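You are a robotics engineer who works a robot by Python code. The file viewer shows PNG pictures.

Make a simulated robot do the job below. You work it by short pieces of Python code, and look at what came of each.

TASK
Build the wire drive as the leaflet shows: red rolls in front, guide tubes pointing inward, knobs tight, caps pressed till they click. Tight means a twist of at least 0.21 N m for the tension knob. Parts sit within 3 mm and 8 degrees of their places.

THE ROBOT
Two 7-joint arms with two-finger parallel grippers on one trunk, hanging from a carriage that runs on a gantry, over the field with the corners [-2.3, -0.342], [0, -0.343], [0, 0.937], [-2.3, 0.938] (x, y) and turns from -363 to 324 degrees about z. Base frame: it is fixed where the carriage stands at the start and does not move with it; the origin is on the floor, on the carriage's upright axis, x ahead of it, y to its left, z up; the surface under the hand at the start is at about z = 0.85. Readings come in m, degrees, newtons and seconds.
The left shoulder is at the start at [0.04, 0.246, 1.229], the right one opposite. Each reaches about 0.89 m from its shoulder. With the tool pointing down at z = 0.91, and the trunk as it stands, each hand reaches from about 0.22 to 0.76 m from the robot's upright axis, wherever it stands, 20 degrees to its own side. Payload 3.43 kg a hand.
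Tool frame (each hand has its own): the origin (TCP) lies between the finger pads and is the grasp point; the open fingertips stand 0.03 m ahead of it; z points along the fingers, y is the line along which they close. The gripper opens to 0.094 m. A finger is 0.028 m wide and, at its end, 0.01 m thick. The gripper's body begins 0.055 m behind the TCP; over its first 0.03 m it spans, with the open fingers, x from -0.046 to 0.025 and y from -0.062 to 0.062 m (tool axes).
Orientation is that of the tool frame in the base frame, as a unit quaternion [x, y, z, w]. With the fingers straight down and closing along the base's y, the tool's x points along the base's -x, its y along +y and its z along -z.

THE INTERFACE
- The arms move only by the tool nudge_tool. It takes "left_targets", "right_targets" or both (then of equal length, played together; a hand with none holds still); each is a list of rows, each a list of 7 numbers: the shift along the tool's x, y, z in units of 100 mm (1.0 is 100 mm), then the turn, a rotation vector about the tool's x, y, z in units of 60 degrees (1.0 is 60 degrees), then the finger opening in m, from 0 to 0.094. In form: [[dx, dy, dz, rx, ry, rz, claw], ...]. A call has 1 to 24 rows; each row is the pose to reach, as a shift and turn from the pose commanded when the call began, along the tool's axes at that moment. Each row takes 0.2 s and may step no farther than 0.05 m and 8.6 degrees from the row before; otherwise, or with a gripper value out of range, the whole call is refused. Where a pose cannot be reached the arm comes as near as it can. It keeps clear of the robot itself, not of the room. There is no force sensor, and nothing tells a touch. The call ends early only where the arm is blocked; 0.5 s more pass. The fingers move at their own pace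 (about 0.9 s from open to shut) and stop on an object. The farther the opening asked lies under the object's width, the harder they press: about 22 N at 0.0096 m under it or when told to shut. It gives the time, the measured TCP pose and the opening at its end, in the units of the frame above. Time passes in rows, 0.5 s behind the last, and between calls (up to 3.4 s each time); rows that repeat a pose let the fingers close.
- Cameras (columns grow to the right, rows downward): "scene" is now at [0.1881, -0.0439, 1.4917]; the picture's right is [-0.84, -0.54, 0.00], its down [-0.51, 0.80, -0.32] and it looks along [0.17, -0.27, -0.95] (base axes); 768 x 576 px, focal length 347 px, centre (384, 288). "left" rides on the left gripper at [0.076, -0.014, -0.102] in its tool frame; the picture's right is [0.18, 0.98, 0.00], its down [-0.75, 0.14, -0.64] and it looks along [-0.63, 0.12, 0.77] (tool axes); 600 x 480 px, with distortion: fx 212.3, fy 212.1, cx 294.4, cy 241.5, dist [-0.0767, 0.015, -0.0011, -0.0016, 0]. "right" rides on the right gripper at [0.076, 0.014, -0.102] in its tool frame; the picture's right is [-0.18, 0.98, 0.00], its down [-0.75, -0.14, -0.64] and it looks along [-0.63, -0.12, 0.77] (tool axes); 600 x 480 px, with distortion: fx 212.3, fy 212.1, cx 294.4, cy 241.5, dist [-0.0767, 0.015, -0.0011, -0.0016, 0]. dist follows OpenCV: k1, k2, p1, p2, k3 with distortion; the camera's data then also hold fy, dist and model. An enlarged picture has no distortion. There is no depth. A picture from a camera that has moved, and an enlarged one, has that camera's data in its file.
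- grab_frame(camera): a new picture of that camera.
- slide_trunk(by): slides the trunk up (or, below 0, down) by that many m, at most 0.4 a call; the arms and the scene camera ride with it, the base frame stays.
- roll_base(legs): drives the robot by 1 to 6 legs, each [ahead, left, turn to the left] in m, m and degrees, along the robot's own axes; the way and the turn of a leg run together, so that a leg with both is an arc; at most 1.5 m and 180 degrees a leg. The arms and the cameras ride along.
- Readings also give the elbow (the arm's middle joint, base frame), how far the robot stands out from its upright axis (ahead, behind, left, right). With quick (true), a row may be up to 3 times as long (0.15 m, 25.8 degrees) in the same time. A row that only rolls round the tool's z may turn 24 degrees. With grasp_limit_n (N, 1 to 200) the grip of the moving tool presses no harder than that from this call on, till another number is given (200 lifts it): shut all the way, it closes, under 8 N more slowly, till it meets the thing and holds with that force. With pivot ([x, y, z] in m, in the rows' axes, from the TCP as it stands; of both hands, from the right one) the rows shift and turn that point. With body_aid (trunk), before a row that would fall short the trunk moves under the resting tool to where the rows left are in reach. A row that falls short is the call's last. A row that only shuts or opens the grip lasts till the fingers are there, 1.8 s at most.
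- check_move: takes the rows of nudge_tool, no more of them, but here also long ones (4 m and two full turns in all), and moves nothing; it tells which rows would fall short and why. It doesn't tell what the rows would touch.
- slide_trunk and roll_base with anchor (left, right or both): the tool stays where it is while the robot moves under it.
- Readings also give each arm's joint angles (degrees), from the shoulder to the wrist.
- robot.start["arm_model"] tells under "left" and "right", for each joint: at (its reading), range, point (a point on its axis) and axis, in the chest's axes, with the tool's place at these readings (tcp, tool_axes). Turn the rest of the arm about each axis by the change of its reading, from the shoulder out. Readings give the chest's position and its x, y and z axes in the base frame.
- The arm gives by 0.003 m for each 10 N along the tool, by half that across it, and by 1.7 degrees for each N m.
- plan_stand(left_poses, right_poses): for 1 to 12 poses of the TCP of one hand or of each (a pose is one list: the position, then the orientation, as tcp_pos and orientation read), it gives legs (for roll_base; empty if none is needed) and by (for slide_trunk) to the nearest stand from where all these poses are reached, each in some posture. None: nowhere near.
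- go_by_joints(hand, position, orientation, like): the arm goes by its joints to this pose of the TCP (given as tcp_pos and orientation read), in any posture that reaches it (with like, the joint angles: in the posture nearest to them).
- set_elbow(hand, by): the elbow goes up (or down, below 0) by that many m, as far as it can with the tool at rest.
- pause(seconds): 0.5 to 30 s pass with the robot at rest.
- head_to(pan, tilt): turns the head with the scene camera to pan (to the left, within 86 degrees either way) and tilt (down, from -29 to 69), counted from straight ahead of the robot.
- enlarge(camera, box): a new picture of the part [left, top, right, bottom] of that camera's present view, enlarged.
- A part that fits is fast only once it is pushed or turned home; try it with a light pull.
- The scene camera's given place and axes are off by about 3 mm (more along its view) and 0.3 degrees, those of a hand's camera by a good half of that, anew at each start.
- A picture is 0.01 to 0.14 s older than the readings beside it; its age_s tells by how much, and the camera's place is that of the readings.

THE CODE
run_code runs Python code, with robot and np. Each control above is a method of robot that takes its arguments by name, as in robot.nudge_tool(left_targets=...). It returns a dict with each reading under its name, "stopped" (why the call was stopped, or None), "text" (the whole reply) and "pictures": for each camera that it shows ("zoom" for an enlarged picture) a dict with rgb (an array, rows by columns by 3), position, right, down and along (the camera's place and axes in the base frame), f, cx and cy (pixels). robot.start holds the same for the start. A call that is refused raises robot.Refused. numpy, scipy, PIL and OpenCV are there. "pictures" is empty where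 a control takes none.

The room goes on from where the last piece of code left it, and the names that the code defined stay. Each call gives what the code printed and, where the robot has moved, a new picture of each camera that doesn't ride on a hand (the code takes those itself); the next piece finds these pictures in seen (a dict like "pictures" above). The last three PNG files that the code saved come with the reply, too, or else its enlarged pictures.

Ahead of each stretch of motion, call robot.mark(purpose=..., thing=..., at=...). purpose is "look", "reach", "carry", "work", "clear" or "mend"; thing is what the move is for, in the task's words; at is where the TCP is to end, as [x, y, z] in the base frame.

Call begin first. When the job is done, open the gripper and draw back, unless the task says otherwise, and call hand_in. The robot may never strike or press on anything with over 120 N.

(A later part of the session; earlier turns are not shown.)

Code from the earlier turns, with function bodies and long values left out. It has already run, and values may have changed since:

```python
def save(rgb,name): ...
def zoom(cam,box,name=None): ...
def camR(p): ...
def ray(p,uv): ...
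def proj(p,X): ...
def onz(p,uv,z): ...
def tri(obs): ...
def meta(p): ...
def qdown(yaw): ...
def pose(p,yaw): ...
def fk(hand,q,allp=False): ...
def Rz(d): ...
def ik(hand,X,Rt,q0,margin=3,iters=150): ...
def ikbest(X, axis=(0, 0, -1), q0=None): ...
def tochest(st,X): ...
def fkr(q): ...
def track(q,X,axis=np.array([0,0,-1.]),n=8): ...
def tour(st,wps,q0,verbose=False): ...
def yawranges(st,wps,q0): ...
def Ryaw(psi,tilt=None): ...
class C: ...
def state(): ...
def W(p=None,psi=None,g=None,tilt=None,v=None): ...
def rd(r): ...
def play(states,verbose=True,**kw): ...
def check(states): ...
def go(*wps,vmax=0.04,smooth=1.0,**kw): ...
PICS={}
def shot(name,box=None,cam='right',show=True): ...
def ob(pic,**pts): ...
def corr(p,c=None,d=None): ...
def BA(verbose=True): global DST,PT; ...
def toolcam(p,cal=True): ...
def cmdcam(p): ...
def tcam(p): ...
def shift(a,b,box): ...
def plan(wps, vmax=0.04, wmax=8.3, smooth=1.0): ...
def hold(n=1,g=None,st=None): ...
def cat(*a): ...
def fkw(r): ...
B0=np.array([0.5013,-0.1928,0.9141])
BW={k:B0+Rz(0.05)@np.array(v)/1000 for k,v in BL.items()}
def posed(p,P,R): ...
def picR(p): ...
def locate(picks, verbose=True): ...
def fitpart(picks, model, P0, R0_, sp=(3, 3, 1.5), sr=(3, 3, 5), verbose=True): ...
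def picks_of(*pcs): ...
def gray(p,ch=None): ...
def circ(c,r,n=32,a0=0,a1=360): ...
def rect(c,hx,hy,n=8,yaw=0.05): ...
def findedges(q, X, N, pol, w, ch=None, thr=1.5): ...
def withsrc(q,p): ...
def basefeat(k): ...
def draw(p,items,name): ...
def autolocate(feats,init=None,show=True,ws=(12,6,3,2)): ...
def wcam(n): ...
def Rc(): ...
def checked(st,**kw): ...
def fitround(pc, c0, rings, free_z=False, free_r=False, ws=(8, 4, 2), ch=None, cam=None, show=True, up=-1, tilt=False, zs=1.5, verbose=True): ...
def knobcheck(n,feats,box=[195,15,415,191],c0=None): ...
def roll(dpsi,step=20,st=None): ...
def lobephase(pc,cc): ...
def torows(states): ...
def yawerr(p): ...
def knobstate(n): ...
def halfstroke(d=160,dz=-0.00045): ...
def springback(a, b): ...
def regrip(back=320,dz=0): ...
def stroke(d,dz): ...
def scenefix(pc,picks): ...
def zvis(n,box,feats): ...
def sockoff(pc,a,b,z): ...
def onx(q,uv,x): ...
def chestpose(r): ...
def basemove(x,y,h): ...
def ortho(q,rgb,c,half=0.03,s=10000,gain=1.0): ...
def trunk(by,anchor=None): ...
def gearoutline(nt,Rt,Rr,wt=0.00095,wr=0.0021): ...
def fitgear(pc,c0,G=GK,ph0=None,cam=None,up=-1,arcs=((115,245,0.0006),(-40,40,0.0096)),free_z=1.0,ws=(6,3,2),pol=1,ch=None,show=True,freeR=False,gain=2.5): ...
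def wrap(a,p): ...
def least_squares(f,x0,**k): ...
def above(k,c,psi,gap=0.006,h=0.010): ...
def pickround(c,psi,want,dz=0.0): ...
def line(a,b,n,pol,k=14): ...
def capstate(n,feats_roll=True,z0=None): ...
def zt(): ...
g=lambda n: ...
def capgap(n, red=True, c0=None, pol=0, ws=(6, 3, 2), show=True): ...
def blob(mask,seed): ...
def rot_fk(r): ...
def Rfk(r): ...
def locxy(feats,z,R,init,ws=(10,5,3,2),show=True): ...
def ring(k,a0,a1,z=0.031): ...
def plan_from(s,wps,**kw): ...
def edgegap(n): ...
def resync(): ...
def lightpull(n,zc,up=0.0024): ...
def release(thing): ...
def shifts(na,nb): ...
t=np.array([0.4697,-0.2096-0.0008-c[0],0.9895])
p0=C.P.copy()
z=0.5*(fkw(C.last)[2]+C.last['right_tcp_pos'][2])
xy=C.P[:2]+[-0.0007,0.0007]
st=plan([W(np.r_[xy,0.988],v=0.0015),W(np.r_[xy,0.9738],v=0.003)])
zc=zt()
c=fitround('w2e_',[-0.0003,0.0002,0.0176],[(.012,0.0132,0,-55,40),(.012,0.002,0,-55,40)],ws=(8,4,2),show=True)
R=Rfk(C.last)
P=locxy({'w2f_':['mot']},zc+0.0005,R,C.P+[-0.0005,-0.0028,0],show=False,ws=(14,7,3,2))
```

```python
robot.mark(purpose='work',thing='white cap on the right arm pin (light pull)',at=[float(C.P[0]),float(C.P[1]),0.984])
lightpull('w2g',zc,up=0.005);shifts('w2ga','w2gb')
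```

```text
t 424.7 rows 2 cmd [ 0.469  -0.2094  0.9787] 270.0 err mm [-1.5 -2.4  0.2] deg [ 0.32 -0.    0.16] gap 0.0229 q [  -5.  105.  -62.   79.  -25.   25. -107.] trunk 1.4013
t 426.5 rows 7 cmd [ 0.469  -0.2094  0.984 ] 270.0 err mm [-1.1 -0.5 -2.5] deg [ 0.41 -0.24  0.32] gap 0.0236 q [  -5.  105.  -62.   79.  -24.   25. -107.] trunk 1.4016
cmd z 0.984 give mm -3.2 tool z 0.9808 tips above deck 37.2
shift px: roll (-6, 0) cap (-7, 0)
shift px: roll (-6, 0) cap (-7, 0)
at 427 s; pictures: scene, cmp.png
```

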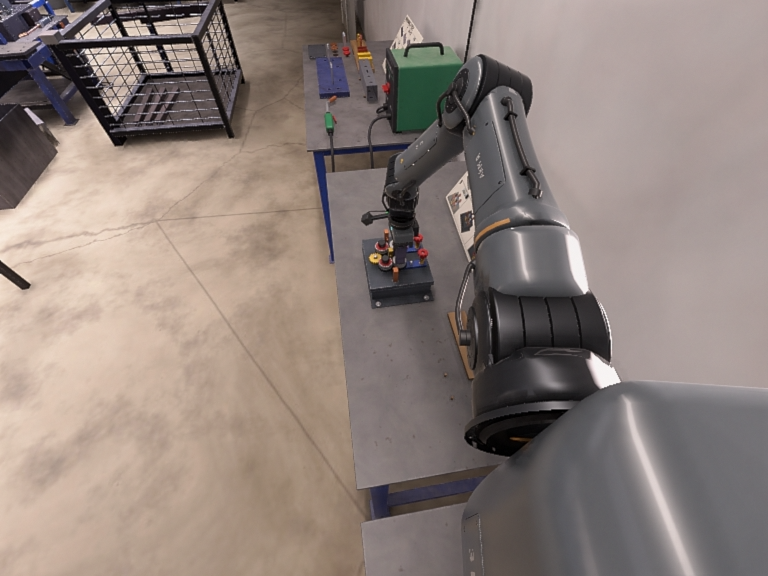

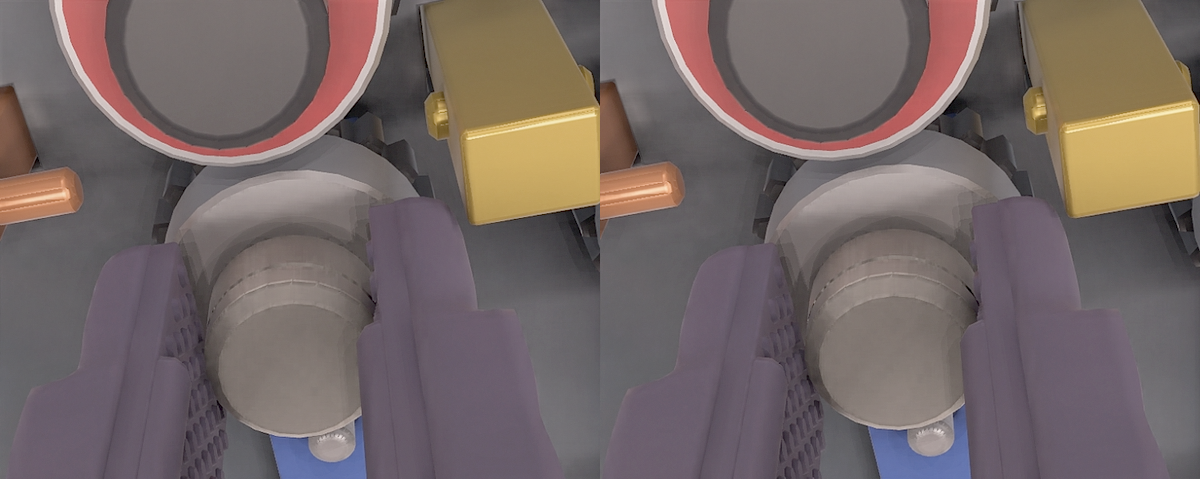

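```python
robot.mark(purpose='clear',thing='white cap on the right arm pin',at=[float(C.P[0]),float(C.P[1]),1.01])
play(hold(1,0.032),grasp_limit_n=200);zt()
shot('w2h',[240,150,350,238],show=False);shifts('w2gb','w2h')
```

```text
t 427.3 rows 1 cmd [ 0.469  -0.2094  0.984 ] 270.0 err mm [-0.4 -2.1 -0.7] deg [ 0.32 -0.16 -0.16] gap 0.0318 q [  -4.  105.  -62.   79.  -24.   25. -106.] trunk 1.4016
cmd z 0.984 give mm -1.1 tool z 0.9829 tips above deck 39.3
shift px: roll (-7, -2) cap (-9, -1)
at 427 s; pictures: scene, cmp.png
```

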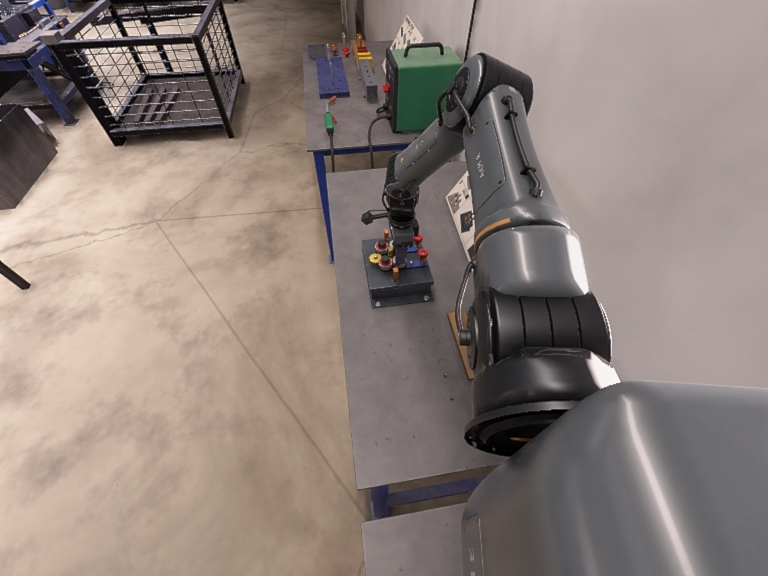

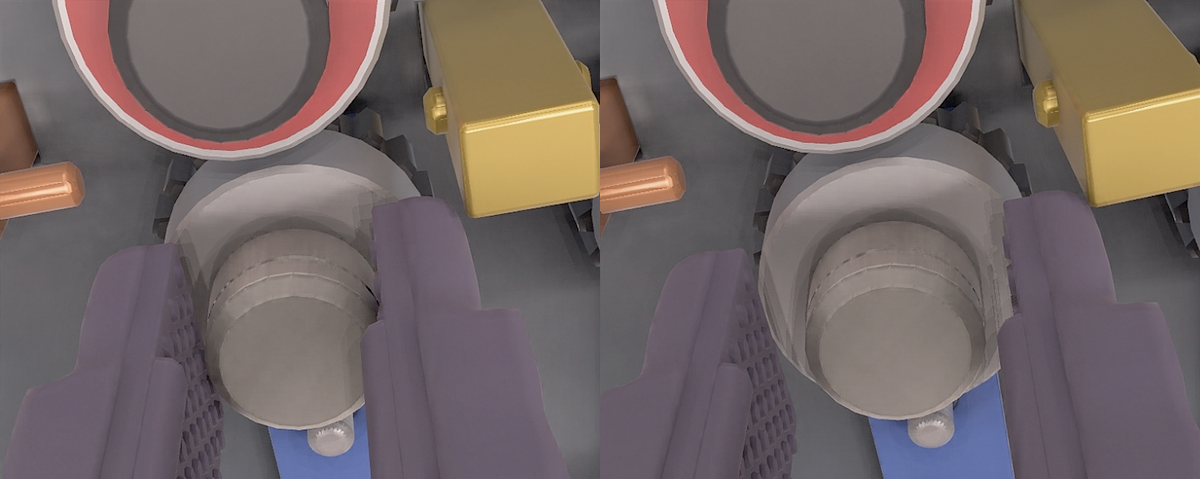

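```python
robot.mark(purpose='clear',thing='the finished wire drive',at=[0.46,-0.10,1.10])
checked(plan([W(np.r_[C.P[:2],1.012],v=0.014),W([0.467,-0.19,1.05],270,0.08,v=0.03),W([0.46,-0.10,1.10],v=0.04)]))
shot('f_s',[355,220,440,300],cam='scene',show=False);save(g('f_s'),'f_s.png')
shot('f_h',None)
```

```text
t 429.3 rows 7 cmd [ 0.46 -0.1   1.1 ] 270.0 err mm [-2.2 -1.8  2. ] deg [ 0.41 -0.57 -0.16] gap 0.08 q [  -8.  117.  -42.   87.  -39.   29. -101.] trunk 1.4038
at 429 s; pictures: scene, f_s.png, f_h.png
```

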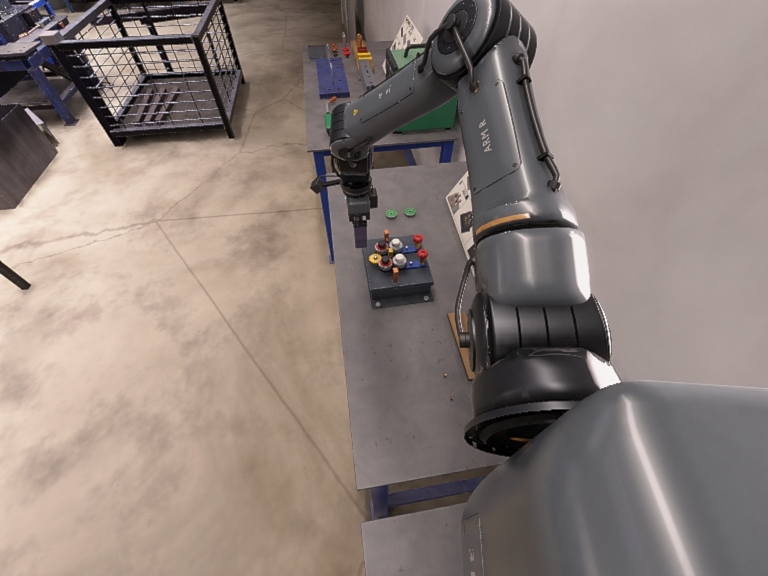

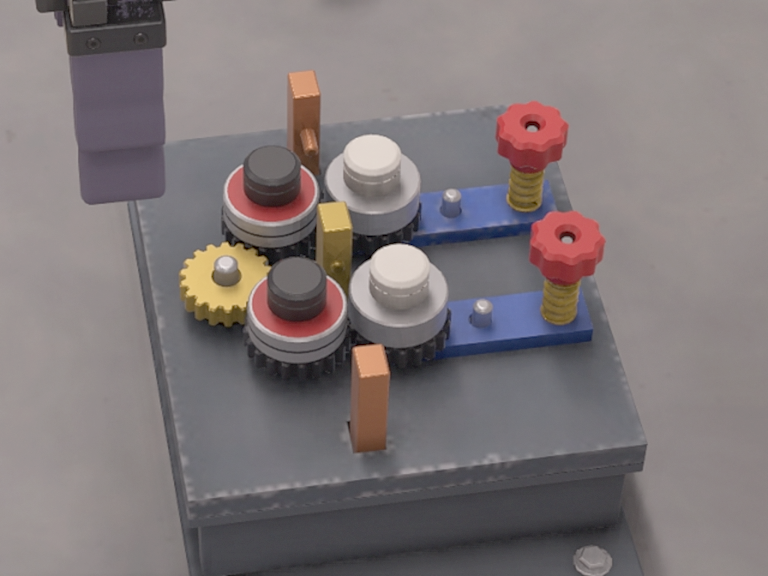

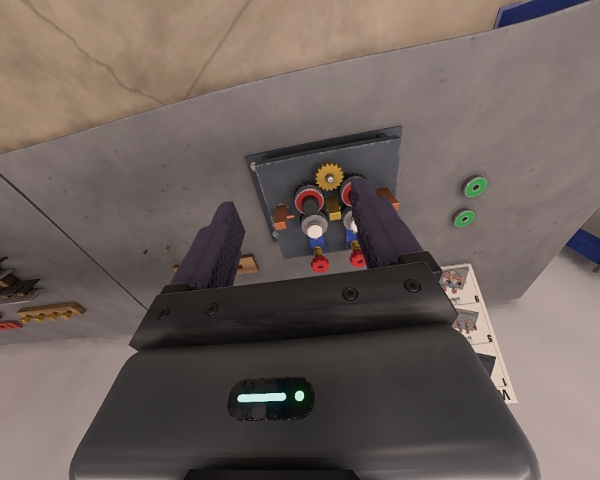

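```python
shot('f1',[262,190,310,238],show=False);save(g('f1'),'f1.png')
shot('f2',[380,260,412,290],cam='scene',show=False);save(g('f2'),'f2.png')
shot('f3',[290,160,370,280],show=False);save(g('f3'),'f3.png')
shot('f4',[370,226,402,262],cam='scene',show=False)
```

```text
at 429 s; pictures: f1.png, f2.png, f3.png
```

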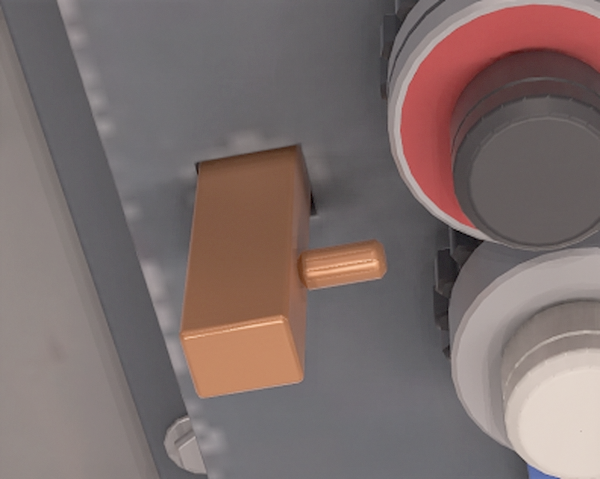

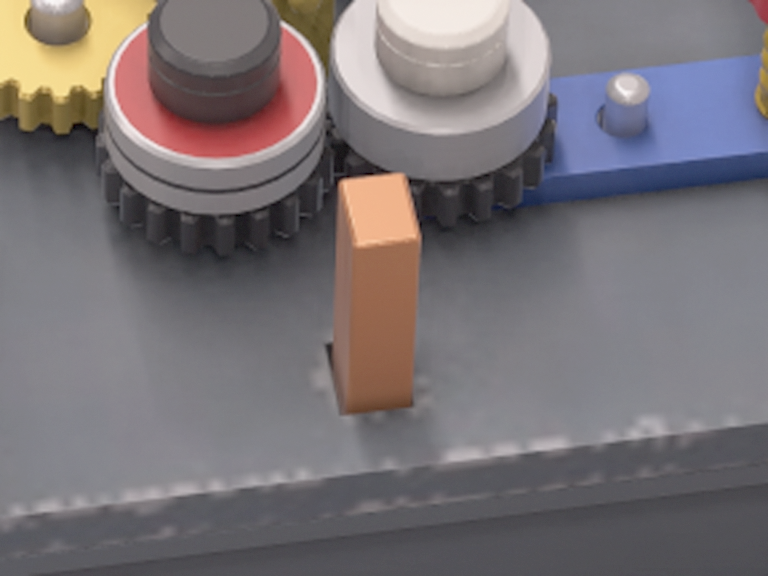

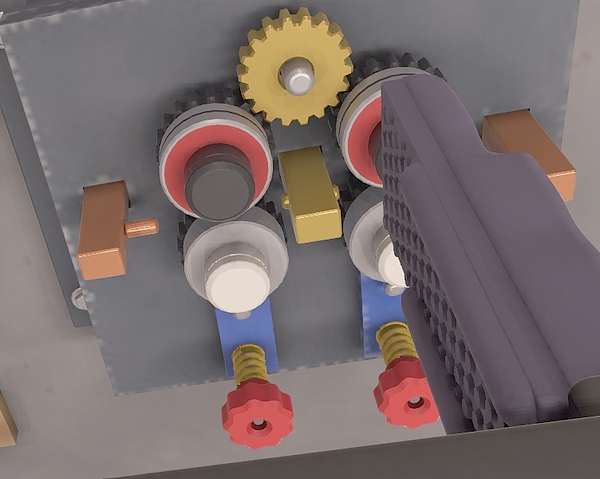

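```python
R=Rfk(C.last);z=0.5*(fkw(C.last)[2]+C.last['right_tcp_pos'][2])
P=locxy({'f3':['mot']},z,R,C.P+[-0.001,-0.003,0],show=False,ws=(14,7,3,2));print(P-C.P)
def yaw(q,uv,zz):
    X=np.array([onz(q,u,zz) for u in uv]);ce=X.mean(0)
    e=[X[1]-X[0],X[2]-X[3]];f=[X[3]-X[0],X[2]-X[1]]
    a=[(np.degrees(np.arctan2(v[1],v[0]))+45)%90-45 for v in e+f]
    return np.round((ce-B0)*1000,1),np.round(a,1),np.round([np.linalg.norm(v)*1000 for v in e+f],1)
q1=posed(PICS['f1'],P,R);q3=posed(PICS['f3'],P,R)
print('copper near',yaw(q1,[(180,332),(286,316),(304,381),(199,399)],0.9586))
print('brass',yaw(q3,[(292,213),(337,207),(343,238),(298,245)],0.9586))
print('socket edge',[np.round((onz(q1,u,0.9141)-B0)*1000,1) for u in [(195,163),(299,144),(316,214)]])
save(g('f4'),'f4.png')
for k,u in dict(shR=(219,186),pinR=(238,285),knobR=(259,421),knobL=(414,401)).items():
    key={'knobR':(-32,-88),'knobL':(32,-88)}.get(k);xy=B0[:2]+np.array(key)/1000 if key else BW[k][:2]
    zs=np.linspace(0.94,0.98,81);d=[np.linalg.norm(onz(q3,u,zz)[:2]-xy) for zz in zs];print(k,'top above deck',round((zs[np.argmin(d)]-0.9141)*1000,1),'miss',round(min(d)*1000,1))
```

```text
[-0.0005 -0.0029  0.0021]
copper near (array([-78.8,  -1.3,  44.5]), array([-1.1,  0.5, -1.3,  0.2]), array([15.4, 15.8, 12.1, 11.6]))
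brass (array([-0.2, -0.4, 44.5]), array([-2.4, -0.6,  3.7,  5.9]), array([15.6, 16.1, 13.9, 13.5]))
socket edge [array([-86.7,   6.5,   0. ]), array([-69.8,   6.6,  -0. ]), array([-69.8,  -6.5,   0. ])]
shR top above deck 42.4 miss 0.1
pinR top above deck 44.9 miss 0.3
knobR top above deck 50.9 miss 0.3
knobL top above deck 51.9 miss 0.3
at 429 s; pictures: f4.png
```

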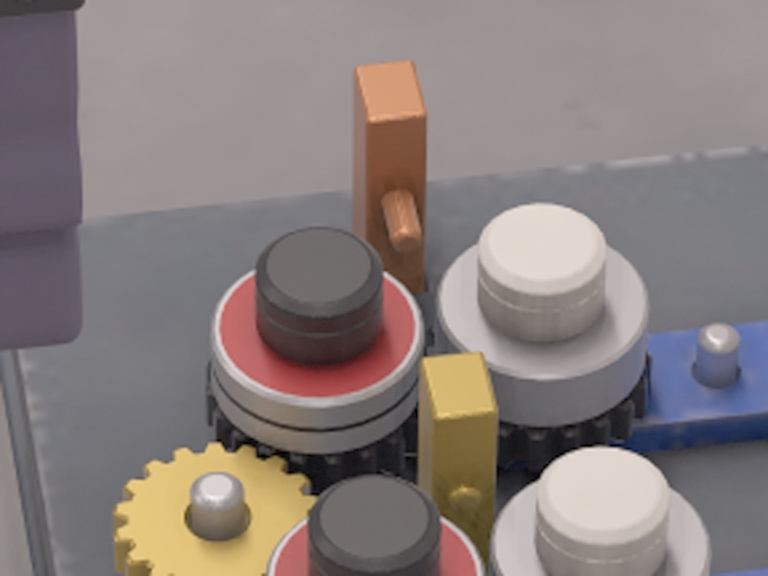

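Request:
hand_in()

```text
Handed in.
```

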